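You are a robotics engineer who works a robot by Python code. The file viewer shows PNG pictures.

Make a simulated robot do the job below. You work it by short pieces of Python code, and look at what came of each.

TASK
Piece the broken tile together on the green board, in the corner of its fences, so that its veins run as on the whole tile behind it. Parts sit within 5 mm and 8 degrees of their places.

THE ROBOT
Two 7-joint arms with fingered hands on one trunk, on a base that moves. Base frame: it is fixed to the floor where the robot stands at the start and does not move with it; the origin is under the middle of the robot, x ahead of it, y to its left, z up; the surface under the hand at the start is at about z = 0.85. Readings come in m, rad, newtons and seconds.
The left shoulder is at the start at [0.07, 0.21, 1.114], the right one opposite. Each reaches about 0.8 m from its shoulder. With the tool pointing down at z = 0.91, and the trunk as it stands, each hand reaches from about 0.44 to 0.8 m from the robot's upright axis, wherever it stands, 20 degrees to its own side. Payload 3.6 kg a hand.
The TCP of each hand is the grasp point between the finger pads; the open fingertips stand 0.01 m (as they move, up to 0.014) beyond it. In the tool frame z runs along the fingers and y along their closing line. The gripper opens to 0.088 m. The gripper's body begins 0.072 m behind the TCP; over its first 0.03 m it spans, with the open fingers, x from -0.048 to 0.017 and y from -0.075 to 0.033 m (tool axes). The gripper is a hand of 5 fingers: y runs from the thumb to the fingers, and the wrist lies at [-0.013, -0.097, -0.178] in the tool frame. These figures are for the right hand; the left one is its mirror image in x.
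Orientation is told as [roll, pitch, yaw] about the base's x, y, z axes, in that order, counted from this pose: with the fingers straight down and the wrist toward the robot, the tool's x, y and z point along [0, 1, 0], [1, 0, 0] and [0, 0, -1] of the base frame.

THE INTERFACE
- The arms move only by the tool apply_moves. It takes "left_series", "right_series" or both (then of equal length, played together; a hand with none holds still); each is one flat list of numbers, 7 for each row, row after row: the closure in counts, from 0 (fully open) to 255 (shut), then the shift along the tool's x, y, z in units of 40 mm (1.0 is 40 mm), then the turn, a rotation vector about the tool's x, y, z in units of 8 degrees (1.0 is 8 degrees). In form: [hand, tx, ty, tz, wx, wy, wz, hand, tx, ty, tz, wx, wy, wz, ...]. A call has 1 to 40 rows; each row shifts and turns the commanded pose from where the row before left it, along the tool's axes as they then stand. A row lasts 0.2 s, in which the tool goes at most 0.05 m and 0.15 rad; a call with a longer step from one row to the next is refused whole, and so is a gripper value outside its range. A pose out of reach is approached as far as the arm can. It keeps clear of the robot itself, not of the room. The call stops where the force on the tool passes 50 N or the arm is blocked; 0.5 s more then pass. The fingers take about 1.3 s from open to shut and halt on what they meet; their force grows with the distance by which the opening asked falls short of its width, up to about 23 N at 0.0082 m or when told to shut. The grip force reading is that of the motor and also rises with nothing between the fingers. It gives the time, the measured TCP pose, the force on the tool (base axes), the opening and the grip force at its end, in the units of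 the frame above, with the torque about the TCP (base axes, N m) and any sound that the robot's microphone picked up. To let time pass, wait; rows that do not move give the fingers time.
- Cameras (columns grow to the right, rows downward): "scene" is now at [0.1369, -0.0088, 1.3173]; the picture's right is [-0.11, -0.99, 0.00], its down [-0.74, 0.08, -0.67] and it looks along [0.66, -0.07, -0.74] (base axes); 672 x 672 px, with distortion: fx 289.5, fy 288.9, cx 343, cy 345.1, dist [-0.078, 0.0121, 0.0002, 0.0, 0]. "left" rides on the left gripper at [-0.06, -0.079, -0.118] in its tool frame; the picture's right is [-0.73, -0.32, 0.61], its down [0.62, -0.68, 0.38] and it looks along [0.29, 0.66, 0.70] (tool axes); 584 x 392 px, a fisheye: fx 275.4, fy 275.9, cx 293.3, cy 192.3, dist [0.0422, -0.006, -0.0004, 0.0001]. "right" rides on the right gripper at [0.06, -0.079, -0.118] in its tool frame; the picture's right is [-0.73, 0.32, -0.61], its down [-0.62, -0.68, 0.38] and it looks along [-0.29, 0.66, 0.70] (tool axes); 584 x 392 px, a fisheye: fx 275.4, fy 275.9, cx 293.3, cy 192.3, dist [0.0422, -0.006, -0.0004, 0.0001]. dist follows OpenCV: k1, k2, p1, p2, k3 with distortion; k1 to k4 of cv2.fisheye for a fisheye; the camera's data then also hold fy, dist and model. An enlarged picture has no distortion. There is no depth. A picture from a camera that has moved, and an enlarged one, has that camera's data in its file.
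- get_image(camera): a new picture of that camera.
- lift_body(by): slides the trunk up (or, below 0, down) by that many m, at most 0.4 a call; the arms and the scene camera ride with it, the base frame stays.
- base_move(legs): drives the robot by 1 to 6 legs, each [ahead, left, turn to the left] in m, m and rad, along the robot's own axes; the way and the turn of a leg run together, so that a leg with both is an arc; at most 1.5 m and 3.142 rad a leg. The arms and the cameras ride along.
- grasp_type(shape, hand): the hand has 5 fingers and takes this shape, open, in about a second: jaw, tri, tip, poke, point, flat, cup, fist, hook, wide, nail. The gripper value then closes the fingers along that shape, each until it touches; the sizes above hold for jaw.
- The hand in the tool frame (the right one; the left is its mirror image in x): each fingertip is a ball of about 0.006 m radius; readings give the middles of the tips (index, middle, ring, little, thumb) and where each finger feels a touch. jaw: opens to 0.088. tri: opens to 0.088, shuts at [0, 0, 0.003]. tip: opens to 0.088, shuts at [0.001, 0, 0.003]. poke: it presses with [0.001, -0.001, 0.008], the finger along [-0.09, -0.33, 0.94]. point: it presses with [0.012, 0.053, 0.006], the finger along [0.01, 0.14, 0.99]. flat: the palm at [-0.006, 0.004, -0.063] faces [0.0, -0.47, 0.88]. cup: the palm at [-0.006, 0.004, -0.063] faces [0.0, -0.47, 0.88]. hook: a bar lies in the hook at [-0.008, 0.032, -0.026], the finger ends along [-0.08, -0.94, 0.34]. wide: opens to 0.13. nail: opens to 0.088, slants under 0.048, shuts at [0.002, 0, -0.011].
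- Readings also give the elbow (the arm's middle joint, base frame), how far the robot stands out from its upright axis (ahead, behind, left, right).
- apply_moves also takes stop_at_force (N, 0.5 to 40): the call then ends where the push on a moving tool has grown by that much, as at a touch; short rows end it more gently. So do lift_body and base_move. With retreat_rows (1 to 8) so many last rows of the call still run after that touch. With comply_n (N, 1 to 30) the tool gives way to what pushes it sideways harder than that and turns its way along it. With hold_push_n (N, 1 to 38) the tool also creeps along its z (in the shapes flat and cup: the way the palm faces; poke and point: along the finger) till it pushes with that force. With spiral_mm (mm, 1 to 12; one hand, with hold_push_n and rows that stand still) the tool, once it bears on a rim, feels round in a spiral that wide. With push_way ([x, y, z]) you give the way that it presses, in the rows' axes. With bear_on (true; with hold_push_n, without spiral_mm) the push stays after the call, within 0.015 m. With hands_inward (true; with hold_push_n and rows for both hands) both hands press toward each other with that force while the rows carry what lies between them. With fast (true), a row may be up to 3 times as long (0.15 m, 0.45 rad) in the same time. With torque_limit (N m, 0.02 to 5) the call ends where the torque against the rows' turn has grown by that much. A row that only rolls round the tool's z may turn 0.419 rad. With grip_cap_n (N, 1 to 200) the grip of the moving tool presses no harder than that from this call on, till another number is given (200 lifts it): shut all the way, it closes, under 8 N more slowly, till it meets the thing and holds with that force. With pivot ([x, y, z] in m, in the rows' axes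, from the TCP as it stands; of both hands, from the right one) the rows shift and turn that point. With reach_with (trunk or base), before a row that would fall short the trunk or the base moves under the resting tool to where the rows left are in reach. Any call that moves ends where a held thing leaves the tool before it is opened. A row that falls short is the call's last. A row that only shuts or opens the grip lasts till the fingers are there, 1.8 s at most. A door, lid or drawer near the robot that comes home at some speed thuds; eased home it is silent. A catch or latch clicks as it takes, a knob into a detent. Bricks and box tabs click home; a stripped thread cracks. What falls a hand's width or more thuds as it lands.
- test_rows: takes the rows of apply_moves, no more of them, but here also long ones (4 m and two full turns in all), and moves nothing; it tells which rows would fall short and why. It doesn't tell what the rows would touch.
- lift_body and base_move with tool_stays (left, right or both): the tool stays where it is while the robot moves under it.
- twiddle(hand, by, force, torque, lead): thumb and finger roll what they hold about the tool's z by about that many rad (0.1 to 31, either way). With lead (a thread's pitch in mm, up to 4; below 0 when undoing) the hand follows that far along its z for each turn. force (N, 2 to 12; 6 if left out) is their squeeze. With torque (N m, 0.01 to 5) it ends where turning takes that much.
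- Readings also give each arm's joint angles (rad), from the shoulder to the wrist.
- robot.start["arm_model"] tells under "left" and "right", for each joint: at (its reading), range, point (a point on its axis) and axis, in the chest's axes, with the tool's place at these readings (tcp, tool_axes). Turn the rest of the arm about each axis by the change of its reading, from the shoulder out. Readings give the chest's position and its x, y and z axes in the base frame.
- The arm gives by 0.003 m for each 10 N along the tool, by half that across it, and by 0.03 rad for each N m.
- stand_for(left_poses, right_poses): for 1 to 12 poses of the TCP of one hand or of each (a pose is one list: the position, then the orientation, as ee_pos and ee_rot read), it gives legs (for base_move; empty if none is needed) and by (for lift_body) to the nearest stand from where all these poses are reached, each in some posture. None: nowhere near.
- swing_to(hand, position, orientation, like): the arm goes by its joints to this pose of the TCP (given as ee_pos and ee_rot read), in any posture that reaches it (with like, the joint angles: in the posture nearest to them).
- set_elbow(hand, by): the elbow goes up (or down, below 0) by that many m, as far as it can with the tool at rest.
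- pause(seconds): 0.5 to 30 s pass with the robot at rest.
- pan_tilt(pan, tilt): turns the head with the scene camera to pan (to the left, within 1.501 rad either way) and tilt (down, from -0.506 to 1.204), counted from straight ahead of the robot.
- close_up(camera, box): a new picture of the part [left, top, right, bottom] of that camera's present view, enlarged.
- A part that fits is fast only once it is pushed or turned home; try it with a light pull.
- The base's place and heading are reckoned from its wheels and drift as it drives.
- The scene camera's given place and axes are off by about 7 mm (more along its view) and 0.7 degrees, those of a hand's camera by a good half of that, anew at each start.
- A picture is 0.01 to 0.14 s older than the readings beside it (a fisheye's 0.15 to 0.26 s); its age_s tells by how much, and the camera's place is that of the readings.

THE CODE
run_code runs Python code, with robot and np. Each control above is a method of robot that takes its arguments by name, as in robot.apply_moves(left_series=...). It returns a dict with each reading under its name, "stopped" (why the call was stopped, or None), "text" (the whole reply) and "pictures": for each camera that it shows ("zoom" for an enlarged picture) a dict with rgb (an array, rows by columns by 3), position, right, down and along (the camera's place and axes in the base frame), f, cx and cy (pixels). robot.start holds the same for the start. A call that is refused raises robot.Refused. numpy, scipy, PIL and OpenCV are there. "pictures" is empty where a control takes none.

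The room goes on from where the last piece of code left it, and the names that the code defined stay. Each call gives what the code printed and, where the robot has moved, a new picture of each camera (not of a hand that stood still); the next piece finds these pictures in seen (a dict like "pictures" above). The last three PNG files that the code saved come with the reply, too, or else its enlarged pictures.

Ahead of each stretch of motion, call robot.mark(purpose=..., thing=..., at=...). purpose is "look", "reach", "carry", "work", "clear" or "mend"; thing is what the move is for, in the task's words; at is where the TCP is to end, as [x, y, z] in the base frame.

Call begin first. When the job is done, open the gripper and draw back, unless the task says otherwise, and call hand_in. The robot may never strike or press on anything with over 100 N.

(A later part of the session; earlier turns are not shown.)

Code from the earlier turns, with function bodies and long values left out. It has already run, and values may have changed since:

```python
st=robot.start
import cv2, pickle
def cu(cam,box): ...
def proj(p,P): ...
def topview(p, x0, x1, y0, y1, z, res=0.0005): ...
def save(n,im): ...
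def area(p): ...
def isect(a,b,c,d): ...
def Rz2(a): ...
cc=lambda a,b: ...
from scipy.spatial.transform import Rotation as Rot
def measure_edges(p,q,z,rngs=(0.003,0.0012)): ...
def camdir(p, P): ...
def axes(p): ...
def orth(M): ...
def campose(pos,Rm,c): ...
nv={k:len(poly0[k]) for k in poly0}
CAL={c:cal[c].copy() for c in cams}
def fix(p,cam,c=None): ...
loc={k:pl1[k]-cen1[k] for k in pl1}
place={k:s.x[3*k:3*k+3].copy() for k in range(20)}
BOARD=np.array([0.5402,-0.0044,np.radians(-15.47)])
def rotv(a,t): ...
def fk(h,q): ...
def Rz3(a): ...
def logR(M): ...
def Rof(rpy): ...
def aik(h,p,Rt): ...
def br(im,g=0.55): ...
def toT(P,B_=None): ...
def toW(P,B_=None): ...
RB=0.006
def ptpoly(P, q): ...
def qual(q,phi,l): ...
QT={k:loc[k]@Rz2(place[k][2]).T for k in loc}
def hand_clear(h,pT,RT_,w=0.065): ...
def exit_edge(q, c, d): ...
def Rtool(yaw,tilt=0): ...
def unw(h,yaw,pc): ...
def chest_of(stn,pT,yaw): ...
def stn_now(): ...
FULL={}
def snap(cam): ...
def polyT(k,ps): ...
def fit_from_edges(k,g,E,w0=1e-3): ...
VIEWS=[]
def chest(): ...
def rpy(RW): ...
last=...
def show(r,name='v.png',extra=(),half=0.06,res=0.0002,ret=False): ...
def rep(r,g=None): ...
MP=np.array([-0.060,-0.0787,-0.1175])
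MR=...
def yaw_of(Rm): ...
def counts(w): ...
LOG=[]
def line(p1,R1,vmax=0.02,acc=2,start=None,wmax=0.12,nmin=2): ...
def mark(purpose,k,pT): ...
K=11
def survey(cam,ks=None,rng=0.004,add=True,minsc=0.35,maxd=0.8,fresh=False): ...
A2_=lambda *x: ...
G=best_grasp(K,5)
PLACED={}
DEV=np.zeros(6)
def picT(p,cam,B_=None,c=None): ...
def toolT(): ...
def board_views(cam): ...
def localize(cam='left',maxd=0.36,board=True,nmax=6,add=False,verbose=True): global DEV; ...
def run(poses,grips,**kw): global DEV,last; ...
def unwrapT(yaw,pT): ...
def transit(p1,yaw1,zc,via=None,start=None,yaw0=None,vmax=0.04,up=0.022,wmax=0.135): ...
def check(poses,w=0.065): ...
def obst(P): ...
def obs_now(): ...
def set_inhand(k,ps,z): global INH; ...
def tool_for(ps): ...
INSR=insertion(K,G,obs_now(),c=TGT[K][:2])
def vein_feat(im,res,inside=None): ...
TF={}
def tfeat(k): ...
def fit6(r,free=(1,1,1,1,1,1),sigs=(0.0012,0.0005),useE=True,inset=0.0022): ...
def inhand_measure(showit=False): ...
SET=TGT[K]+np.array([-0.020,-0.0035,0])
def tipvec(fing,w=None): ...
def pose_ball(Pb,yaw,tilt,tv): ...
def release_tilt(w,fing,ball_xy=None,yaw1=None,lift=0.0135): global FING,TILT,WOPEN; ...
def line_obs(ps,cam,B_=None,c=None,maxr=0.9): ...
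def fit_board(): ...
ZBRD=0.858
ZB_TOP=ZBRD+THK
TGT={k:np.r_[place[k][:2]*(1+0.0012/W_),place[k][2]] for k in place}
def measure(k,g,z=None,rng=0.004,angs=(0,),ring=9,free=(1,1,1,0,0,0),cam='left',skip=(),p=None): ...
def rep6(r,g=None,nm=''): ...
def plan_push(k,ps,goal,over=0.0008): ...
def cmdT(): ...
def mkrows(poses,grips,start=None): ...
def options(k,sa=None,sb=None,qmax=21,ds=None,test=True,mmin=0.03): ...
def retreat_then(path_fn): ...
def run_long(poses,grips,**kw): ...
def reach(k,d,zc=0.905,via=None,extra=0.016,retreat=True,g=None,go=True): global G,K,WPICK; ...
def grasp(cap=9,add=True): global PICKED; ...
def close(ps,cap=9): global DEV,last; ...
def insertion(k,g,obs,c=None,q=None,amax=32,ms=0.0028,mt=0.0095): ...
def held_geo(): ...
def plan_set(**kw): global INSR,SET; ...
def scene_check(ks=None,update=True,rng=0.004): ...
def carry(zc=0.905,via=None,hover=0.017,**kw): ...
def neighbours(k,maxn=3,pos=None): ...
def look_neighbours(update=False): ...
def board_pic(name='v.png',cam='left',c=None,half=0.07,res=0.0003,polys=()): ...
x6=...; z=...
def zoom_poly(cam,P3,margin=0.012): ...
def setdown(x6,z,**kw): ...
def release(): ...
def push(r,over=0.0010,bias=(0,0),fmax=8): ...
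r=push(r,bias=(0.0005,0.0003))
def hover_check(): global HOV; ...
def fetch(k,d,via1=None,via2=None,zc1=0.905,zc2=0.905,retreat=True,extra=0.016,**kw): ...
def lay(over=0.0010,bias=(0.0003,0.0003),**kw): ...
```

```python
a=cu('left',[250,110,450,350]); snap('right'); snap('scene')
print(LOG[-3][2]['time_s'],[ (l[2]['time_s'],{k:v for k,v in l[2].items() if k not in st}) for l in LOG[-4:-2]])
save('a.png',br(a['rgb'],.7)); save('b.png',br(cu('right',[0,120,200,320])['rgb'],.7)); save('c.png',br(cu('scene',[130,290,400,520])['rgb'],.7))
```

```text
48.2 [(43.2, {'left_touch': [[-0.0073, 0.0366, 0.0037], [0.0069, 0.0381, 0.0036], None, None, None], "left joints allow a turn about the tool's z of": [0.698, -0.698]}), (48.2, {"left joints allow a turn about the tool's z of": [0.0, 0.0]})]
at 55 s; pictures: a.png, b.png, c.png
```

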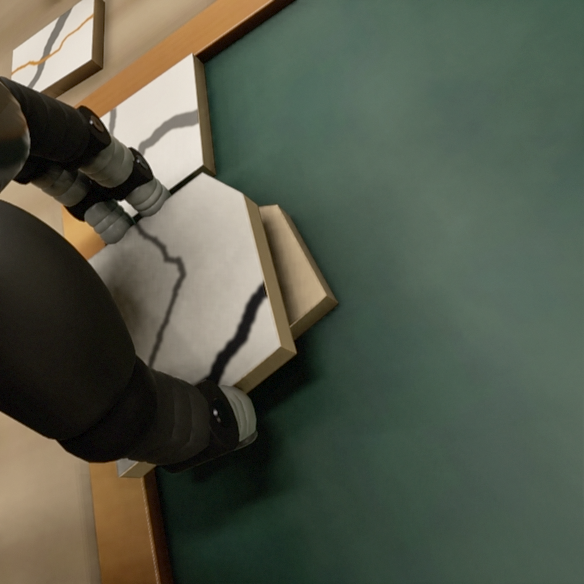

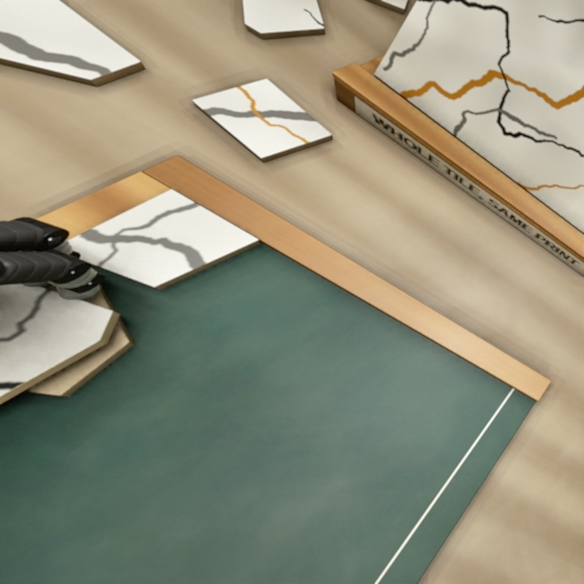

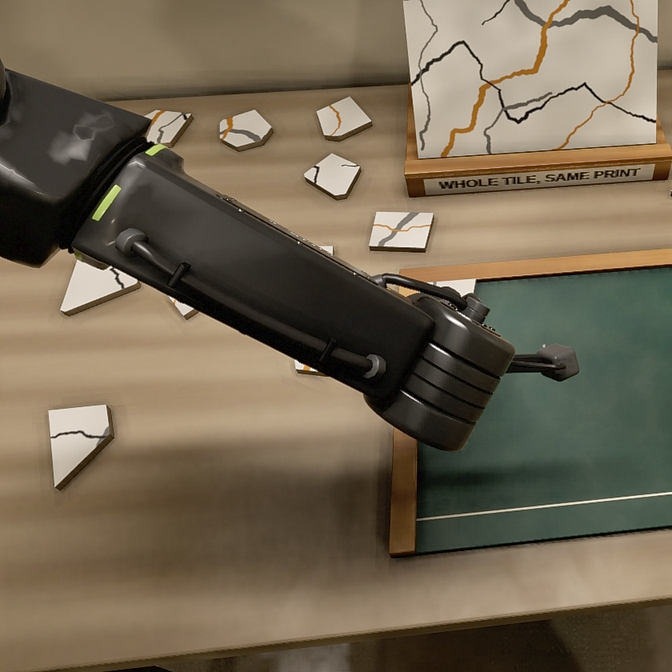

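```python
PLACED.pop(15); G5=G; INH5=dict(INH)
pz=np.array([-0.125,0.19,0.92]); path=transit(pz,np.radians(-10),0.92)
if check(path):
    robot.mark(purpose='mend',thing='overturned piece of the broken tile',at=[float(x) for x in toW(pz)]); run(path,255); localize(add=True)
    snap('scene'); zz=cu('scene',[270,365,370,465]); zl=zoom_poly('left',np.array([[-.04,0,ZB_TOP],[-.04,-.08,ZB_TOP],[-.14,-.08,ZB_TOP],[-.14,0,ZB_TOP]]),0.01)
    im,_=topview(picT(zz,'scene'),-.16,.02,-.14,.04,ZB_TOP,0.00025); save('a.png',br(im,.7)); save('b.png',br(zl['rgb'],.7))
    o=survey('scene',maxd=2,minsc=0.7,add=False); scene_check()
```

```text
check n=9 clear 176 mm reach ok
t 57.6 n9 stop None | err mm [ 0.8  1.4 -1.1] mrad [-2 -5 -3] | F [-0.2, 0.0, -1.3] gap 0.0545 grip 8.8 touch [0, 1, 4]
loc [14, 13, 9, 'left'] dev [ 0.2  0.2 -0.1 -2.1  0.8 -1.5] rms 0.20 tcp [-0.1247  0.1915  0.9186]
scene 0:(-0.2 -0.1 -0.0) 1:(-0.3 -0.2 0.0) 2:(-0.3 -0.1 -0.0) 3:(-0.2 -0.1 -0.0) 4:(-0.2 -0.1 0.0) 6:(-0.2 -0.1 0.0) 7:(-0.2 0.0 0.0) 8:(-0.4 -0.2 -0.0) 9:(-0.4 -0.2 0.0) 10:(-0.3 -0.1 -0.0) 14:(-0.3 -0.2 -0.0) 16:(-0.3 -0.0 0.0) 17:(-0.4 -0.1 -0.0) 18:(-0.3 -0.0 0.0)
scene: 11:(-1.1 -0.2 0.0)
at 58 s; pictures: scene, left, a.png, b.png
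```

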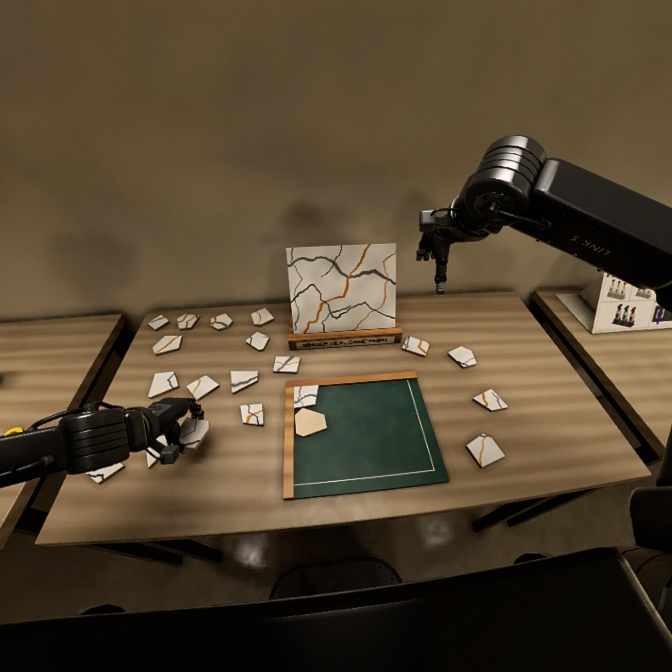

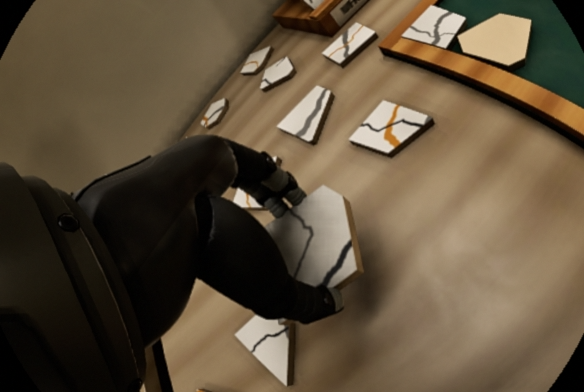

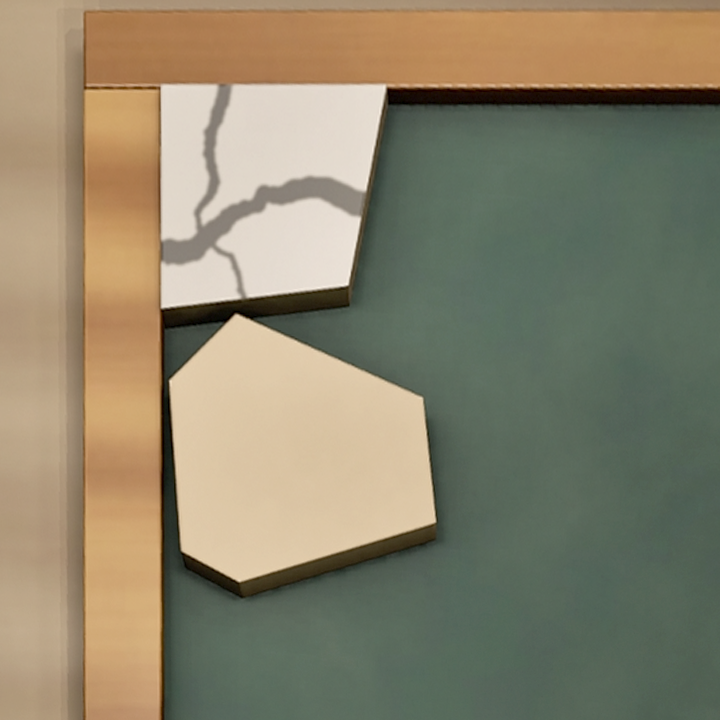

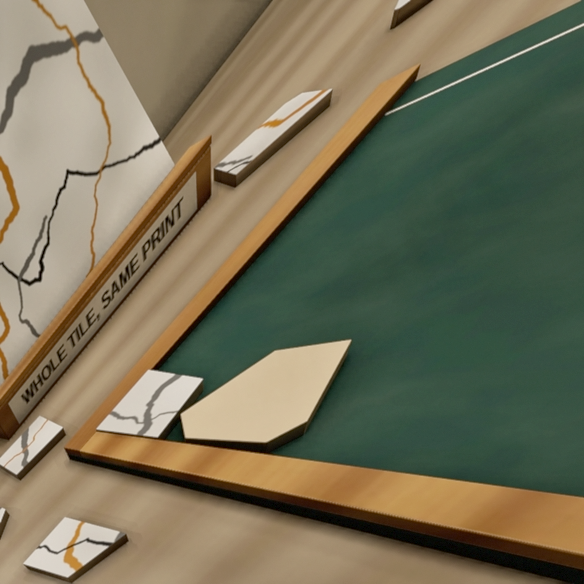

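```python
for k in TGT: TGT[k][:2]+=[-0.0009,-0.0001]
# the overturned shard as a shape of its own (number 20)
loc[20]=(loc[15]*[1,-1])[::-1].copy(); nv[20]=6
px=np.array([(237,314),(423,398),(436,523),(240,582),(182,552),(169,380)],float); Q=np.c_[0.02-(px[:,1]+.5)*.00025,0.04-(px[:,0]+.5)*.00025]
if area(Q)<0: Q=Q[::-1]
best=None
for s_ in range(6):
    b=np.roll(Q,s_,0); a=loc[20]; a0=a-a.mean(0); b0=b-b.mean(0); th=np.arctan2((a0[:,0]*b0[:,1]-a0[:,1]*b0[:,0]).sum(),(a0*b0).sum()); ps=np.r_[b.mean(0)-Rz2(th)@a.mean(0),th]; e=np.linalg.norm(polyT(20,ps)-b,axis=1)
    if best is None or e.max()<best[0].max(): best=(e,ps,b)
print(np.round(best[0]*1000,1),best[1]); FL=best[1].copy()
def locate_back(cam,g,z,p=None,rngs=(0.004,0.0015)):
    p=zoom_poly(cam,np.c_[polyT(20,g),np.full(6,z)],0.012) if p is None else p; q=picT(p,cam)
    for _ in range(2):
        E=measure_edges(q,polyT(20,g),z,rngs); g,res=fit_from_edges(20,g,E); rngs=(0.0015,0.001)
    return dict(k=20,pose=g,sc=1,res=res,E=E,p=p,q=q,z=z,cam=cam,dirs={e:camdir(q,v[0]) for e,v in E.items()})
r=locate_back('scene',FL,ZB_TOP); rep(r,FL); r2=locate_back('left',FL,ZB_TOP); rep(r2,FL)
# true outline of this shard from its clean back face
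Q=polyT(20,r['pose']); Ls=[]
for e in range(6):
    en=r['E'][e][0][:,:2]; Ls.append((en[0],en[1]))
Vn=np.array([isect(*Ls[e-1],*Ls[e]) for e in range(6)]); print(np.round((Vn-Q)*1000,1))
def hand_R(n_,alpha):
    # tool z along n_, tool y turned by alpha (up positive) from the level direction that points away from the robot
    f=np.cross(n_,[0,0,1.]); f/=np.linalg.norm(f); f*=np.sign(f[0]); u=np.cross(f,n_); u*=np.sign(u[2]); y=np.cos(alpha)*f+np.sin(alpha)*u
    return np.stack([np.cross(y,n_),y,n_],1)
def marg_T(h,pT,RT_):
    Cp,Cr=chest(); r=aik(h,Cr.T@(toW(pT)-Cp),Cr.T@Rz3(BOARD[2])@RT_)
    if r is None: return -1,-1,None
    q,mg,E=r; i=mg[0].argmax(); return mg[0].max(),mg[1].max(),q[0][i]
for P in ([-.05,-.06,1.02],[-.10,-.06,1.02],[-.05,-.12,1.02]):
  for a in (-30,-10,10,33,60,90):
    n_=np.array([0,1.,0]); mr=marg_T('right',np.array(P),hand_R(n_,np.radians(a))); ml=marg_T('left',np.array(P),hand_R(-n_,np.radians(a-65)))
    print(P,a,'R %.2f %.2f'%mr[:2],np.round(mr[2],1),'L %.2f %.2f'%ml[:2],np.round(ml[2],1))
for y in (0,30,60,96): mr=marg_T('right',np.array([-.11,-.06,.87]),Rtool(np.radians(y))); print(y,mr)
save('v.png',np.zeros((8,8,3),np.uint8))
```

```text
[0.3 0.8 1.5 0.7 0.5 0.4] [-0.09358859 -0.03307521 -0.4651446 ]
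piece 20 pose [-0.0936 -0.0329] -26.5 sc 1.00 res 0.99 {0: 59, 1: 28, 2: 48, 3: 17, 4: 61, 5: 36} diff mm/deg -0.0 0.2 0.1
piece 20 pose [-0.0934 -0.0328] -26.6 sc 1.00 res 1.05 {0: 59, 1: 28, 2: 48, 3: 17, 4: 61, 5: 36} diff mm/deg 0.2 0.2 0.1
[[-0.2 -0. ]
 [ 0.3  0.9]
 [ 1.5 -0.1]
 [-0.1 -0.2]
 [-0.1 -0.1]
 [-0.2 -0.1]]
[-0.05, -0.06, 1.02] -30 R 0.41 0.40 [ 1.5  0.9 -2.   2.1 -0.6 -0.3 -2.3] L 0.66 0.68 [ 1.5  0.8 -1.7  1.8  2.2 -0.7  2.2]
[-0.05, -0.06, 1.02] -10 R 0.45 0.45 [ 1.4  0.8 -2.1  2.1 -1.1 -0.5 -2.2] L 0.54 0.54 [ 1.4  0.9 -1.7  2.   1.8 -0.5  2.3]
[-0.05, -0.06, 1.02] 10 R 0.41 0.41 [ 1.4  0.8 -2.2  2.  -1.4 -0.8 -2.2] L 0.42 0.45 [ 1.4  0.9 -1.8  2.1  1.2 -0.3  2.6]
[-0.05, -0.06, 1.02] 33 R 0.34 0.34 [ 1.4  0.7 -2.2  1.8 -1.6 -1.1 -2.3] L 0.41 0.40 [ 1.4  0.9 -1.9  2.1 -0.4 -0.3 -2.6]
[-0.05, -0.06, 1.02] 60 R 0.14 0.14 [ 1.3  0.6 -2.2  1.6 -1.9 -1.3 -2.5] L 0.47 0.47 [ 1.4  0.8 -2.1  2.  -1.2 -0.6 -2.2]
[-0.05, -0.06, 1.02] 90 R -0.02 -0.02 [ 1.2  0.5 -2.   1.3 -2.3 -1.4 -2.7] L 0.33 0.33 [ 1.4  0.7 -2.1  1.9 -1.6 -0.9 -2.3]
[-0.1, -0.06, 1.02] -30 R 0.24 0.24 [ 1.6  0.9 -2.2  2.3 -0.7 -0.5 -2.3] L 0.47 0.47 [ 1.3  0.9 -1.6  2.   2.  -0.7  2.4]
[-0.1, -0.06, 1.02] -10 R 0.29 0.29 [ 1.5  0.8 -2.2  2.2 -1.  -0.7 -2.3] L 0.35 0.35 [ 1.3  0.9 -1.6  2.2  1.5 -0.5  2.5]
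[-0.1, -0.06, 1.02] 10 R 0.35 0.35 [ 1.4  0.8 -2.2  2.1 -1.3 -0.9 -2.4] L 0.26 0.26 [ 1.7  0.9 -2.2  2.2  0.1 -0.2 -2.5]
[-0.1, -0.06, 1.02] 33 R 0.28 0.28 [ 1.4  0.7 -2.3  2.  -1.6 -1.1 -2.5] L 0.24 0.24 [ 1.4  0.9 -2.   2.3 -0.4 -0.4 -2.6]
[-0.1, -0.06, 1.02] 60 R 0.14 0.14 [ 1.3  0.7 -2.2  1.8 -1.9 -1.3 -2.6] L 0.31 0.31 [ 1.4  0.9 -2.1  2.2 -1.1 -0.7 -2.4]
[-0.1, -0.06, 1.02] 90 R 0.02 0.02 [ 1.2  0.6 -2.1  1.6 -2.3 -1.4 -2.8] L 0.32 0.32 [ 1.3  0.8 -2.2  2.  -1.5 -1.  -2.4]
[-0.05, -0.12, 1.02] -30 R 0.41 0.41 [ 1.5  1.  -2.   2.1 -1.  -0.2 -2. ] L 0.63 0.72 [ 1.6  0.6 -1.8  1.8  2.2 -0.5  2.3]
[-0.05, -0.12, 1.02] -10 R 0.45 0.45 [ 1.4  1.  -2.   2.1 -1.4 -0.4 -1.9] L 0.50 0.58 [ 1.7  0.6 -2.1  1.9  1.9 -0.2  2.5]
[-0.05, -0.12, 1.02] 10 R 0.46 0.46 [ 1.4  1.  -2.1  2.  -1.6 -0.7 -2. ] L 0.46 0.49 [ 1.7  0.6 -2.1  2.   0.2 -0.2 -2.5]
[-0.05, -0.12, 1.02] 33 R 0.38 0.38 [ 1.4  0.9 -2.2  1.8 -1.8 -1.  -2.2] L 0.46 0.31 [ 1.5  0.7 -2.   2.1 -0.4 -0.4 -2.4]
[-0.05, -0.12, 1.02] 60 R 0.13 0.13 [ 1.3  0.8 -2.1  1.6 -2.  -1.3 -2.4] L 0.49 0.49 [ 1.4  0.6 -2.1  2.  -1.  -0.7 -2.4]
[-0.05, -0.12, 1.02] 90 R -0.08 -0.08 [ 1.2  0.7 -2.   1.3 -2.4 -1.5 -2.6] L 0.33 0.33 [ 1.4  0.5 -2.2  1.8 -1.4 -1.  -2.4]
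0 (np.float64(0.1942490170136466), np.float64(0.1942490170136466), array([ 1.74901911,  0.09098016, -2.32887108,  2.07429552,  0.72181991,
       -1.21947098,  2.33798856]))
30 (np.float64(0.3938929282946533), np.float64(0.20355700325615755), array([ 1.5766124 ,  0.40421015, -2.17173707,  2.11378587,  0.48025962,
       -1.00025662,  1.6772435 ]))
60 (np.float64(0.48206630136011386), np.float64(0.48206630136011386), array([ 1.50104106,  0.55392233, -2.06176602,  2.0312037 ,  0.7206502 ,
       -0.62306514,  0.87886886]))
96 (np.float64(0.7012203809896826), np.float64(0.4717587765910669), array([ 1.34017219,  0.57562104, -1.81416607,  1.81204962,  1.62936105,
       -0.68283352, -0.57241987]))
at 58 s; pictures: v.png
```

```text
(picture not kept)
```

```python
loc[20]=(Vn-r['pose'][:2])@Rz2(r['pose'][2]); FL=r['pose'].copy(); loc[15]=(loc[20]*[1,-1])[::-1].copy(); QT[15]=loc[15]@Rz2(place[15][2]).T; TF.pop(15,None)
HAND='left'; DEVS={'left':DEV.copy(),'right':np.zeros(6)}
MPS={'left':MP,'right':MP*[-1,1,1]}
MRS={'left':MR,'right':orth(np.mean([Rof(st['right_ee_rot']).T@VIEWS[2][3],Rof([-0.004,0.003,-0.262]).T@VIEWS[5][3]],0))}
def use(h):
    global HAND,DEV
    DEVS[HAND]=DEV.copy(); HAND=h; DEV=DEVS[h].copy()
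def devof(cam): return 0 if cam=='scene' else DEV if cam==HAND else DEVS[cam]
def picT(p,cam,B_=None,c=None):
    B_=BOARD if B_ is None else B_
    if c is None: c=CAL[cam]+devof(cam)
    q=fix(p,cam,c); q['position']=toT(q['position'],B_)
    for a in ('right','down','along'): q[a]=Rz3(-B_[2])@q[a]
    return q
def toolT(h=None):
    h=h or HAND; p=FULL[h]; o,Rc=campose(p['position'],axes(p),devof(h)); Rm=Rc@MRS[h].T
    return toT(o-Rm@MPS[h]),Rz3(-BOARD[2])@Rm
def cmdT():
    P,Rm=toolT(); F=Rz3(-BOARD[2])@np.array(last[HAND+'_ft_force'])
    if np.linalg.norm(F)<2.0: return P,Rm
    f=Rm.T@F; return P-Rm@(f*[.00015,.00015,.0003]),Rm
def after(tgt=None,n=0):
    global DEV
    h=HAND; DEV=np.zeros(6); FULL[h]=last['pictures'].get(h) or snap(h); P,Rm=toolT()
    LOG.append((P,Rm,dict((k,v) for k,v in last.items() if k!='pictures')))
    s_='' if tgt is None else 'err mm %s mrad %s'%(np.round((P-tgt[0])*1000,1),np.round(logR(Rm@tgt[1].T)*1000).astype(int))
    print('t %.1f n%d %s| %s | F %s gap %.4f grip %.1f touch %s'%(last['time_s'],n,'' if last['stopped'] is None else 'STOP '+last['stopped'][:70],s_,last[h+'_ft_force'],last[h+'_finger_gap'],last[h+'_gripper_force'],[i for i,x in enumerate(last.get(h+'_touch',[])) if x]))
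    ex={k:v for k,v in last.items() if k not in st and not k.endswith('_touch') and 'joints allow' not in k and not k.startswith('stopped')}
    if ex: print(ex)
def run(poses,grips,**kw):
    global last
    last=robot.apply_moves(**{HAND+'_series':mkrows(poses,grips)},**kw); after(poses[-1],len(poses)); return last
def check(poses,w=0.065,verbose=False):
    c=min(hand_clear(HAND,p,Rm,w) for p,Rm in poses)
    ps=poses if len(poses)<=40 else [poses[i] for i in np.unique(np.linspace(0,len(poses)-1,40).round().astype(int))]
    r=robot.test_rows(**{HAND+'_series':mkrows(ps,0)}); m=r.get(HAND+' hand would fall short'); ok=m is None and c>0.002
    if verbose or not ok or c<0.03: print('check n=%d clear %.0f mm'%(len(poses),c*1000),'reach ok' if m is None else m[:300])
    return ok
def unwrapT(yaw,pT):
    s_=stn_now(); pc,y=chest_of(s_,np.r_[pT[:2],0.87],yaw); return unw(HAND,y,pc)+s_[2]
def tipvec(fing,w=None):
    if w is None:
        t=np.array(last[HAND+'_fingertips']); return t[:2].mean(0) if fing else t[4]
    return np.array([0,w/2+0.006,0.0033]) if fing else np.array([0,-w/2-0.006,0.0029])
def retreat_then(path_fn):
    """leave the pushed shard: first straight back until the tips are free, then straight up, only then on"""
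    P,Rm=toolT(); u=Rtool(yaw_of(Rm))[:,1]*(1 if FING else -1)
    ps=[(P+u*a+[0,0,b],Rm) for a,b in ((0.003,0),(0.0065,0.0003),(0.008,0.004),(0.008,0.012),(0.008,0.022))]
    return ps+path_fn(ps[-1])
def swing_sim(h,qg):
    q0=np.array(last[h+'_joint angles']); Cp,Cr=chest()
    for f_ in np.linspace(0,1,9):
        P,Rm,pts,_=fk(h,q0+(qg-q0)*f_); PT_=toT(Cp+Cr@P); RT_=Rz3(-BOARD[2])@Cr@Rm
        print(np.round(PT_,3),'elbow',np.round(toT(Cp+Cr@pts[3]),2),'wrist',np.round(toT(Cp+Cr@pts[5]),2),'clear %.0f'%(1000*hand_clear(h,PT_,RT_,0.088)))
GB=min([g for g in (qual(loc[20]@Rz2(FL[2]).T,np.radians(d),l) for d in range(88,104,2) for l in (-.002,0,.002)) if g],key=lambda g:g['q']); print(np.degrees(GB['phi']),GB['an'],GB['w'],GB['l'])
WR=GB['w']+0.016; TILTR=np.radians(9); tv=tipvec(True,WR)
pH,RH=pose_ball(np.r_[FL[:2],ZB_TOP+0.045],GB['phi'],TILTR,tv); mr=marg_T('right',pH,RH); print(pH,mr); swing_sim('right',mr[2])
save('v.png',np.zeros((8,8,3),np.uint8))
```

```text
96.00000000000001 [np.float64(-1.9393008234748763), np.float64(-1.9393008234748532), np.float64(0.055754335998024)] 0.06319931362718685 0
[-0.08896513 -0.07716256  0.92209273] (np.float64(0.6192683614612973), np.float64(0.42734839618012543), array([ 1.61776845,  0.51863852, -1.94636164,  1.81779088,  1.76724467,
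       -0.77347028, -0.50908563]))
[ 0.015 -0.266  1.152] elbow [-0.26 -0.51  1.27] wrist [-0.08 -0.28  1.33] clear 196
[-0.037 -0.156  1.133] elbow [-0.24 -0.49  1.26] wrist [-0.07 -0.26  1.3 ] clear 224
[-0.075 -0.073  1.165] elbow [-0.23 -0.48  1.26] wrist [-0.06 -0.24  1.28] clear 264
[-0.067 -0.024  1.212] elbow [-0.22 -0.47  1.25] wrist [-0.06 -0.22  1.25] clear 280
[-0.015 -0.007  1.226] elbow [-0.2  -0.46  1.25] wrist [-0.06 -0.21  1.22] clear 246
[ 0.043 -0.012  1.18 ] elbow [-0.19 -0.44  1.24] wrist [-0.06 -0.19  1.2 ] clear 210
[ 0.06  -0.031  1.085] elbow [-0.19 -0.43  1.23] wrist [-0.06 -0.17  1.17] clear 156
[ 0.013 -0.055  0.983] elbow [-0.18 -0.41  1.22] wrist [-0.06 -0.16  1.14] clear 131
[-0.088 -0.078  0.923] elbow [-0.17 -0.4   1.22] wrist [-0.07 -0.14  1.11] clear 182
at 58 s; pictures: v.png
```

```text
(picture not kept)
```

```python
def markm(pT): robot.mark(purpose='mend',thing='overturned piece of the broken tile',at=[float(x) for x in toW(pT)])
use('right'); markm(pH)
last=robot.grasp_type(shape='tri',hand='right')
last=robot.swing_to(hand='right',position=toW(pH).tolist(),orientation=rpy(Rz3(BOARD[2])@RH).tolist(),like=[float(x) for x in mr[2]]); after((pH,RH)); print(last['right_joint angles'],last['right_fingertips'],toT(last['right_ee_pos']))
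localize('right',maxd=0.5,add=True); r=locate_back('right',FL,ZB_TOP); rep(r,FL); show(r,res=.0003)
```

```text
t 63.1 n0 | err mm [-0.3 -0.4 -0.4] mrad [ 3 -4  6] | F [0.2, 0.6, -1.0] gap 0.0862 grip 0.0 touch []
[1.566, 0.541, -1.869, 1.836, 1.712, -0.831, -0.485] [[0.0068, 0.0481, 0.0015], [-0.0081, 0.0496, 0.003], [-0.0208, -0.0069, -0.0467], [-0.0302, -0.0071, -0.0509], [0.0002, -0.05, 0.0008]] [-0.08919726 -0.07723322  0.9219    ]
loc ['top', 'left', 'wr'] dev [ 2.8  1.4  1.8 -0.   0.5 -0.6] rms 0.48 tcp [-0.0859 -0.076   0.9215]
piece 20 pose [-0.0938 -0.0325] -26.5 sc 1.00 res 0.14 {0: 61, 1: 26, 2: 50, 3: 17, 4: 54} diff mm/deg -0.1 0.4 0.0
at 63 s; pictures: scene, right, v.png
```

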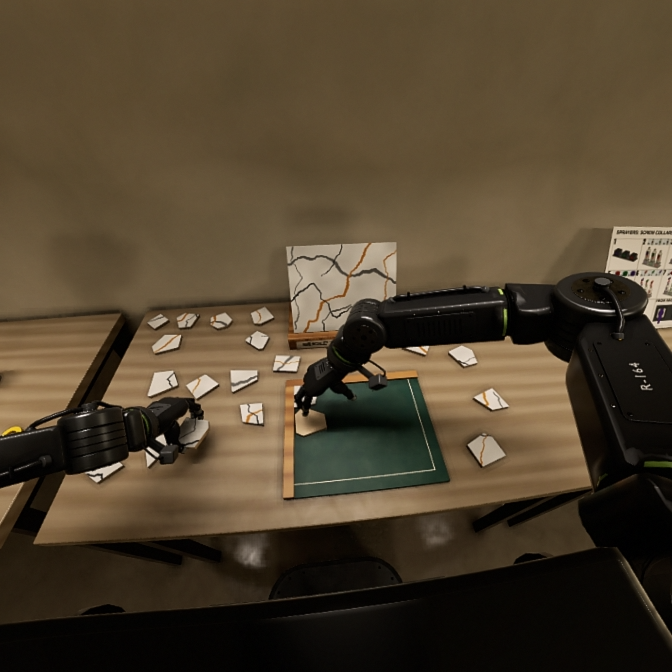

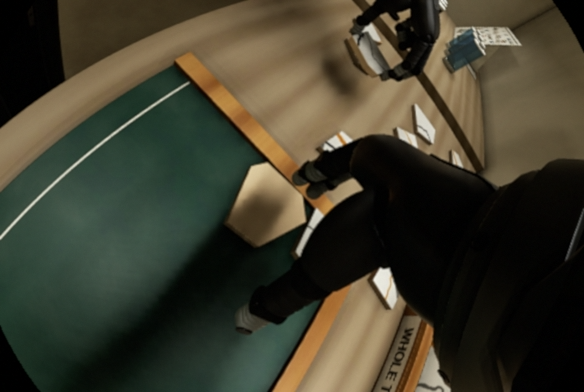

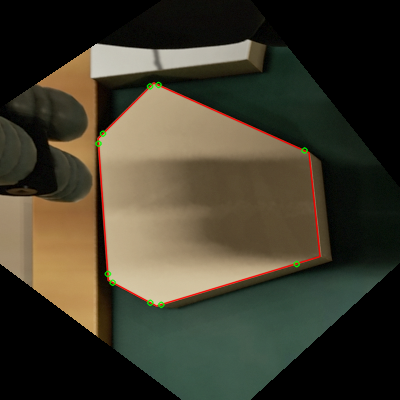

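```python
CAL['right']=CAL['right']+0.75*DEV; DEV=0.25*DEV; FL=r['pose'].copy()
RD=Rtool(GB['phi'],TILTR)@rotv((0,1.,0),np.radians(-4.5)); tv=tipvec(True,WR)
bp=lambda xy,z:(np.r_[xy,z]-RD@tv,RD)
ps=line(*bp(FL[:2],ZB_TOP+0.014),vmax=0.012)+[bp(FL[:2],ZB_TOP+z) for z in (0.0105,0.0085,0.007,0.006,0.005,0.004)]
markm(ps[-1][0])
if check(ps):
    run(ps,counts(WR),stop_at_force=2); P,Rm=toolT(); print(P+Rm@tipvec(True),last.get('right_touch'))
    if last.get('right_touch'):
        P,Rm=cmdT(); d=np.array([-0.004,-0.026,0]); ps=[(P+d*f_,Rm) for f_ in (0,0,0.08,0.25,0.45,0.65,0.82,0.95,1)]
        run(ps,counts(WR),hold_push_n=3); print(last.get('right_touch'))
        localize('right'); g=FL+d
        snap('scene'); board_pic(cam='right',c=g[:2],polys=[polyT(20,g),polyT(20,FL)])
```

```text
t 66.4 n11 STOP stopped in row 11 (right hand): the force on the tool changed by as mu| err mm [-0.5  0.2  2.3] mrad [-1  6 -7] | F [-0.9, 0.2, 0.4] gap 0.0787 grip 0.0 touch []
[-0.09403239 -0.03246901  0.87380052] None
at 66 s; pictures: scene, right
```

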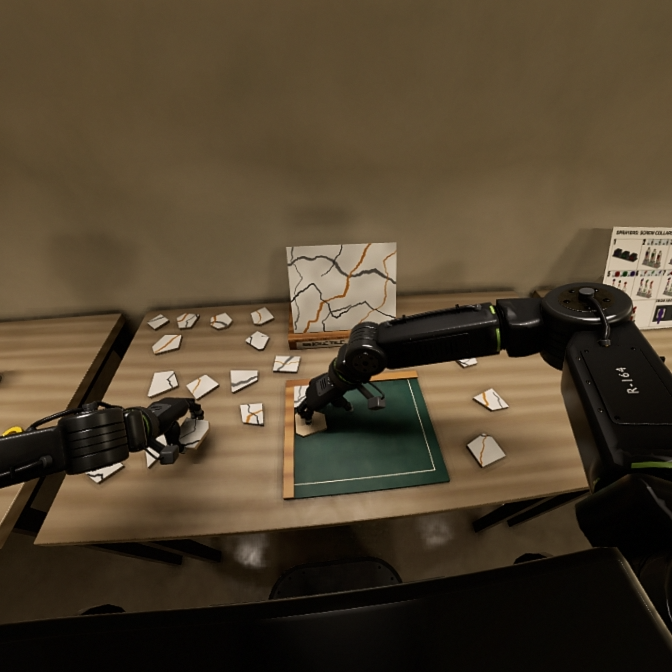

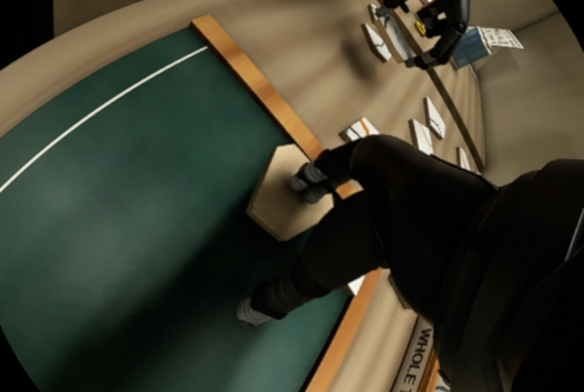

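```python
P,Rm=cmdT(); d=np.array([-0.004,-0.026,0]); ps=[(P+d*f_,Rm) for f_ in (0,0,0.08,0.25,0.45,0.65,0.82,0.95,1)]
markm(ps[-1][0]); run(ps,counts(WR),hold_push_n=3); print(last.get('right_touch'))
localize('right'); g=FL+d
r=locate_back('right',g,ZB_TOP,rngs=(0.005,0.002)); rep(r,g)
board_pic(cam='right',c=g[:2],polys=[polyT(20,r['pose']),polyT(20,FL)])
```

```text
t 68.7 n9 | err mm [-0.1 -0.2 -0.1] mrad [ 6  1 -3] | F [-0.4, 0.6, 2.2] gap 0.0792 grip 0.1 touch [1]
[None, [-0.0032, 0.0469, 0.0102], None, None, None]
loc ['top', 'left', 'wb'] dev [ 0.1  1.2 -0.2  0.  -0.1 -0.7] rms 0.27 tcp [-0.0931 -0.1037  0.8833]
piece 20 pose [-0.1862 -0.3076] -21.3 sc 1.00 res 3.11 {0: 44, 3: 9} diff mm/deg -88.4 -249.1 5.2
at 69 s; pictures: scene, right, v.png
```

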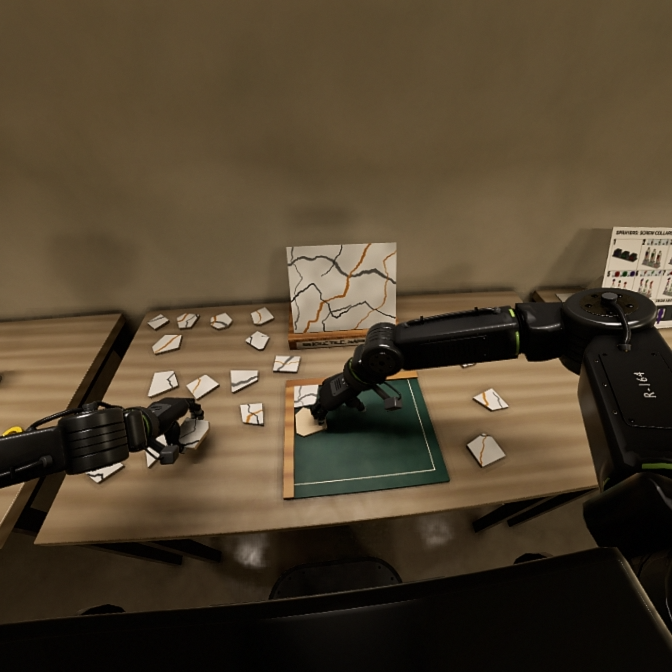

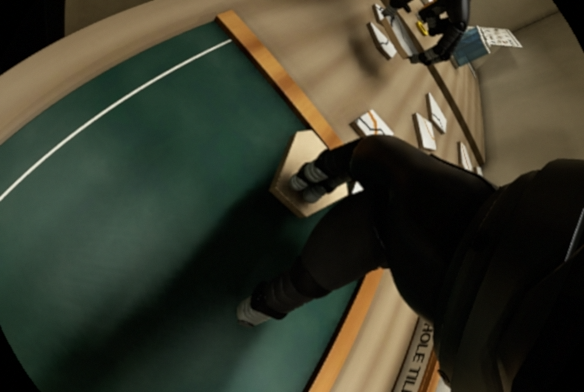

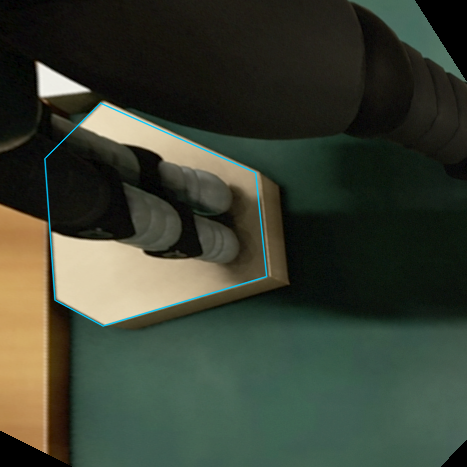

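```python
P,Rm=toolT(); tv=tipvec(True); B0=P+Rm@tv; Q=polyT(20,FL); i,Pc,nn,em=exit_edge(Q,FL[:2],np.array([np.cos(GB['phi']),np.sin(GB['phi'])])); print(B0,Pc,nn)
RL=Rtool(GB['phi']); u=RL[:2,1]; bl=lambda s_,z,R_=RL:(np.r_[Pc+u*s_,z]-R_@tv,R_)
mid=lambda f_:Rot.from_rotvec(logR(RL@Rm.T)*f_).as_matrix()@Rm; s0=(B0[:2]-Pc)@u
ps=[bl(s0,0.878,Rm),bl(s0*0.8,0.881,mid(.15)),bl(s0*0.45,0.882,mid(.4)),bl(s0*0.1,0.882,mid(.7)),bl(0.006,0.880,mid(.95)),bl(0.009,0.876)]
markm(ps[-1][0])
if check(ps):
    run(ps,counts(WR)); localize('right'); P,Rm=toolT(); print(np.round(P+np.array(last['right_fingertips'])[[0,1,4]]@Rm.T,4))
    r=locate_back('right',FL,ZB_TOP); rep(r,FL); show(r,res=.0003)
```

```text
[-0.09718177 -0.05965775  0.87330863] [-0.09679824 -0.00350432] [-0.07128166  0.99745623]
t 70.6 n6 | err mm [ 0.1  0.6 -0.4] mrad [-9 -4  2] | F [-0.4, -0.4, 0.6] gap 0.0792 grip 0.0 touch []
loc ['left', 'wb'] dev [-0.9 -0.6 -0.7 -0.8 -0.4  0.5] rms 0.41 tcp [-0.0939 -0.0395  0.8789]
[[-0.106   0.0035  0.8762]
 [-0.0917  0.0073  0.8742]
 [-0.0889 -0.086   0.8777]]
piece 20 pose [-0.0949 -0.0336] -27.6 sc 1.00 res 0.04 {2: 10, 3: 13, 4: 58} diff mm/deg -1.2 -1.1 -1.1
at 71 s; pictures: scene, right, v.png
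```

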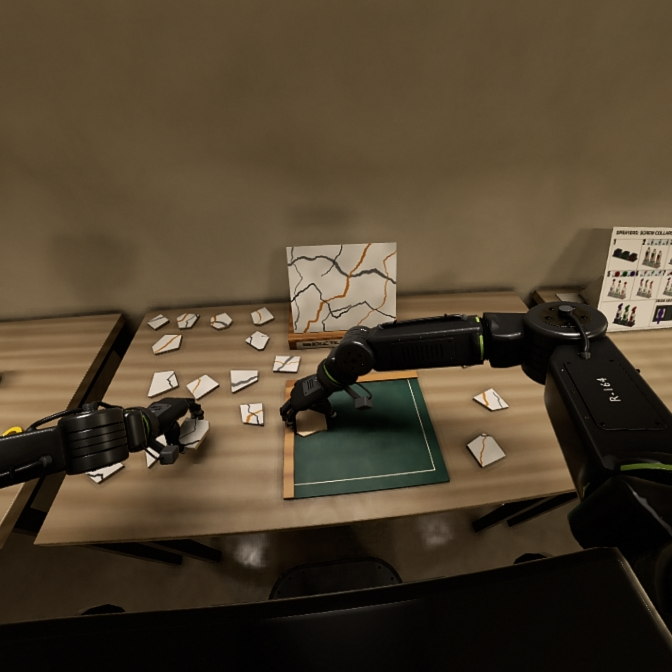

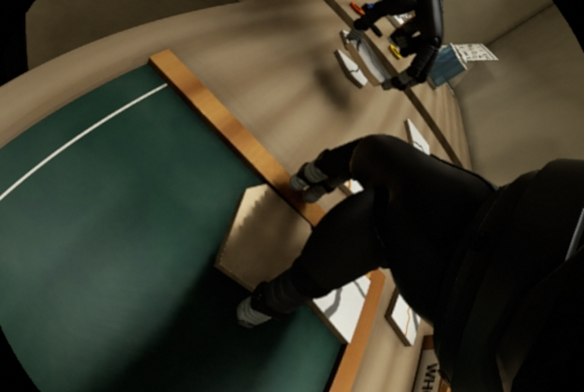

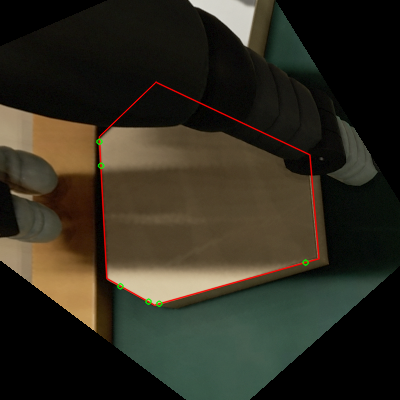

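```python
tv=tipvec(True); X0=-0.0978
ps=[]
for Y,z,ro in ((0.0055,0.8735,-3),(0.005,0.8718,-6),(0.003,0.8713,-6),(0.0005,0.8712,-6),(-0.0025,0.8712,-6),(-0.0055,0.8710,-6),(-0.0085,0.8697,-5),(-0.0115,0.868,-3),(-0.014,0.8668,-1),(-0.015,0.8664,0)):
    R_=RL@rotv((0,1.,0),np.radians(ro)); ps.append((np.array([X0,Y,z])-R_@tv,R_))
markm(ps[-1][0]); run(ps,counts(WR),stop_at_force=5); print(last.get('right_touch'))
localize('right'); P,Rm=toolT(); print(np.round(P+np.array(last['right_fingertips'])[[0,1,4]]@Rm.T,4))
g=FL+[-0.001,-0.017,0]; r=locate_back('right',g,ZB_TOP); rep(r,g); board_pic(cam='right',c=g[:2],polys=[polyT(20,r['pose'])])
```

```text
t 73.1 n10 STOP stopped in row 10 (right hand): the force on the tool changed by as mu| err mm [-0.6  5.2  4.2] mrad [ 16 -50   2] | F [0.2, 1.4, 3.3] gap 0.0793 grip 0.0 touch [0, 1]
[[0.0079, 0.0427, 0.0052], [-0.0073, 0.0423, 0.0075], None, None, None]
loc ['left', 'wb'] dev [-0.1  1.1  0.4 -0.1 -0.2  0.6] rms 0.68 tcp [-0.0927 -0.0552  0.873 ]
[[-0.1043 -0.01    0.8702]
 [-0.0914 -0.0086  0.8703]
 [-0.0876 -0.1017  0.8709]]
piece 20 pose [-0.0891 -0.0516] -25.8 sc 1.00 res 0.01 {4: 27} diff mm/deg 5.6 -2.1 0.7
at 73 s; pictures: scene, right, v.png
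```

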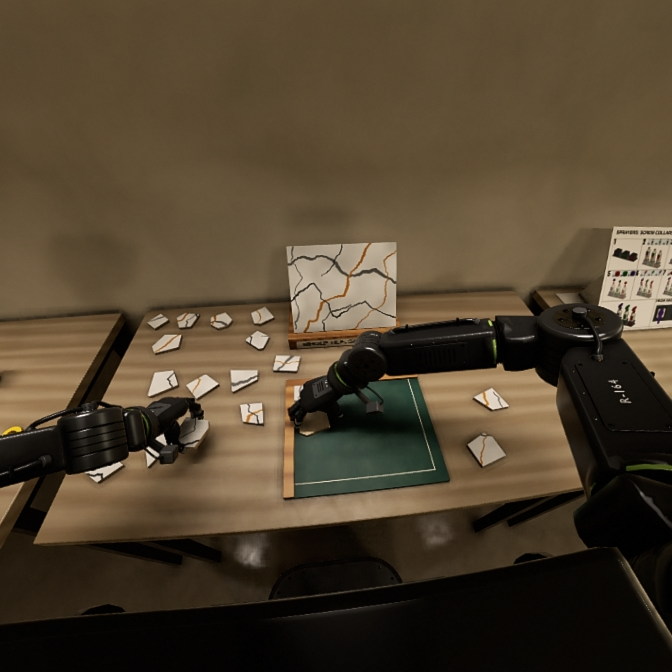

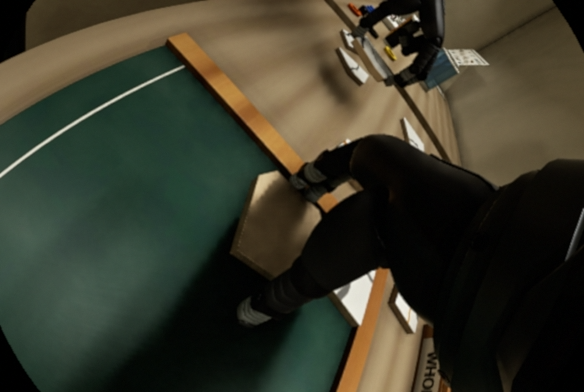

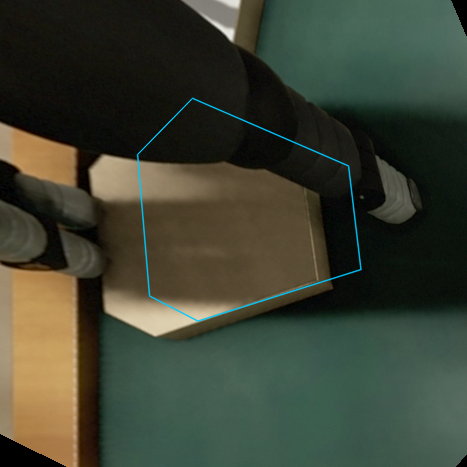

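```python
tv=tipvec(True); ps=[]
for Y,z,ro in ((-0.0105,0.8707,-4),(-0.0135,0.8708,-4),(-0.0165,0.8708,-4),(-0.019,0.8708,-4),(-0.020,0.8708,-4),(-0.0175,0.8708,-4),(-0.014,0.8700,-3),(-0.0125,0.868,-2)):
    R_=RL@rotv((0,1.,0),np.radians(ro)); ps.append((np.array([X0,Y,z])-R_@tv,R_))
markm(ps[-1][0]); run(ps,counts(WR),stop_at_force=6); print(last.get('right_touch'))
localize('right'); P,Rm=toolT(); print(np.round(P+np.array(last['right_fingertips'])[[0,1,4]]@Rm.T,4))
def coarse_back(q,g,z,rng=0.015,angs=(-8,-4,0,4,8)):
    res=0.0005; n=170; Hh=n*res/2+rng; tv_,e=topview(q,g[0]-Hh,g[0]+Hh,g[1]-Hh,g[1]+Hh,z,res); f=tv_.astype(np.float32)
    I=np.clip((f[...,0]-f[...,1])/(f[...,1]+8)*8,-1,1)*(f[...,2]>0.5*f[...,0])*(f[...,0]>25); best=(-9e9,g)
    for a in angs:
        Q=loc[20]@Rz2(g[2]+np.radians(a)).T; m=np.zeros((n,n),np.uint8); cv2.fillPoly(m,[np.int32(np.stack([n/2-Q[:,1]/res-.5,n/2-Q[:,0]/res-.5],1)*16)],1,shift=4)
        T_=2.*m-cv2.dilate(m,np.ones((9,9),np.uint8)); s=cc(I.astype(np.float32),T_); i,j=np.unravel_index(s.argmax(),s.shape)
        if s.max()>best[0]: best=(s.max(),g+np.array([rng-i*res,rng-j*res,np.radians(a)]))
    return best[1]
g=FL+[-0.001,-0.019,0]; p=zoom_poly('right',np.c_[polyT(20,g),np.full(6,ZB_TOP)],0.02); g2=coarse_back(picT(p,'right'),g,ZB_TOP); print(g2)
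r=locate_back('right',g2,ZB_TOP,p=p); rep(r,g); board_pic(cam='right',c=g[:2],polys=[polyT(20,r['pose'])])
```

```text
t 75.2 n8 | err mm [ 1.2  1.9 -1.3] mrad [-5 -2  5] | F [0.4, -0.5, -0.4] gap 0.0805 grip 0.0 touch []
None
loc ['left', 'wb'] dev [-0.7 -0.6 -0.5  0.2 -0.2 -0.5] rms 0.42 tcp [-0.0925 -0.0567  0.8701]
[[-0.106  -0.0114  0.8655]
 [-0.09   -0.0097  0.8668]
 [-0.0873 -0.1032  0.8688]]
[-0.09175037 -0.0485029  -0.32281653]
piece 20 pose [-0.09   -0.0485] -19.6 sc 1.00 res 0.18 {2: 10, 3: 15, 4: 19, 5: 13} diff mm/deg 4.7 3.0 6.9
at 75 s; pictures: scene, right, v.png
```

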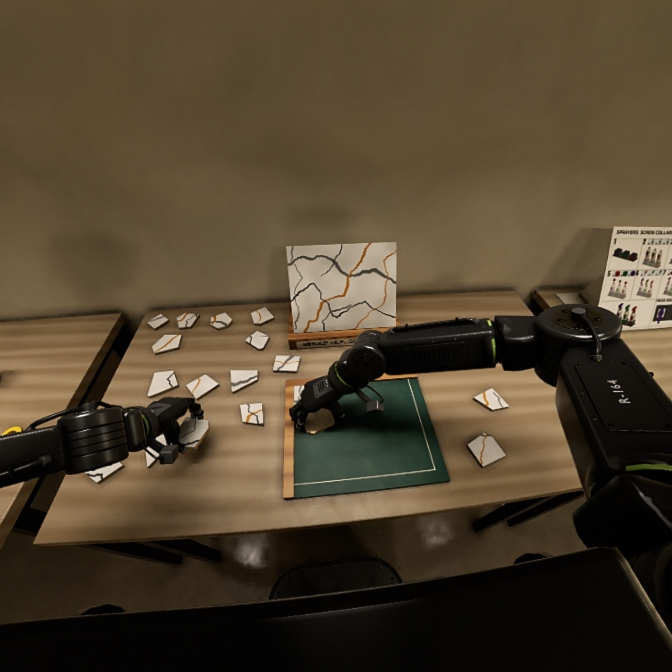

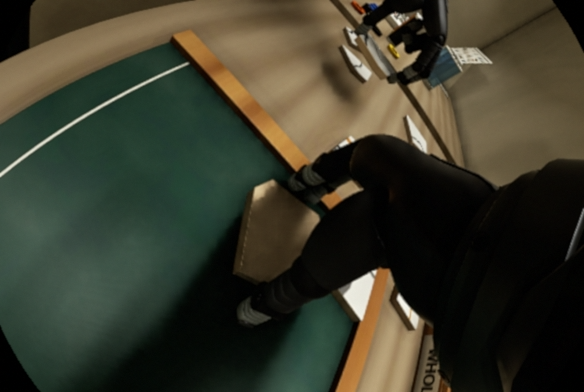

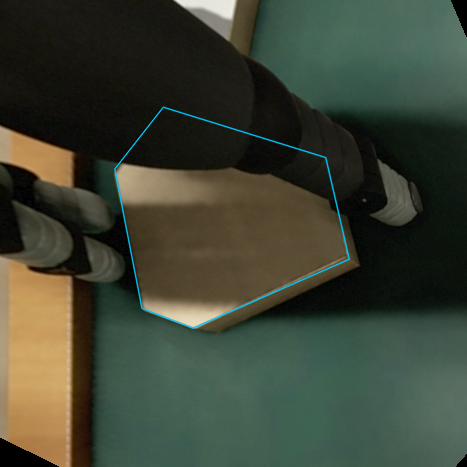

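```python
FL=r['pose'].copy(); Qf=loc[20]@Rz2(FL[2]).T
GB=min([g for g in (qual(Qf,np.radians(d),l) for d in range(96,110,1) for l in (-.002,0,.002)) if g],key=lambda g:g['q']); print(np.degrees(GB['phi']),np.round(GB['an']),GB['w'],GB['l'])
RL=Rtool(GB['phi']); c=FL[:2]+GB['c']; P,Rm=toolT(); w2=GB['w']+0.007; print(c,P)
mid=lambda f_:Rot.from_rotvec(logR(RL@Rm.T)*f_).as_matrix()@Rm
ps=[(np.r_[P[:2]+(c-P[:2])*f_,z],mid(f_)) for f_,z in ((0.3,0.8705),(0.7,0.8705),(1,0.870),(1,0.869),(1,0.8683))]
markm(ps[-1][0]); run(ps,[counts(0.080+(w2-0.080)*f_) for f_ in (0.45,0.85,1,1,1)],stop_at_force=3)
last=robot.apply_moves(right_series=[255,0,0,0,0,0,0],grip_cap_n=10); after(); print(last.get('right_touch'))
localize('right'); r=locate_back('right',FL,ZB_TOP); rep(r,FL); P,Rm=toolT(); print(P); board_pic(cam='right',c=FL[:2],polys=[polyT(20,r['pose'])])
```

```text
102.0 [-1. -1.  1.] 0.06319046025451243 0
[-0.08953781 -0.05087125] [-0.09251762 -0.05672419  0.87013482]
t 76.8 n5 | err mm [ 1.  -0.7  0.1] mrad [ 3  3 -5] | F [-0.2, 0.3, -0.2] gap 0.0710 grip 0.0 touch []
t 78.0 n0 |  | F [-1.0, 0.3, 0.0] gap 0.0577 grip 10.3 touch [0, 1, 4]
{'left_mean force': [0.15, -0.1, -0.63], 'right_mean force': [0.2, 0.25, -0.02]}
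[[0.0061, 0.0299, 0.0035], [-0.0066, 0.0307, 0.0027], None, None, [-0.0004, -0.033, 0.0035]]
loc ['left', 'wb'] dev [-0.6 -0.9 -0.6  1.1 -0.4  0.2] rms 0.28 tcp [-0.0898 -0.0518  0.8688]
piece 20 pose [-0.0885 -0.0489] -17.2 sc 1.00 res 0.11 {2: 10, 3: 17, 4: 49, 5: 13} diff mm/deg 1.5 -0.4 2.4
[-0.08979951 -0.05183857  0.86877504]
at 78 s; pictures: scene, right, v.png
```

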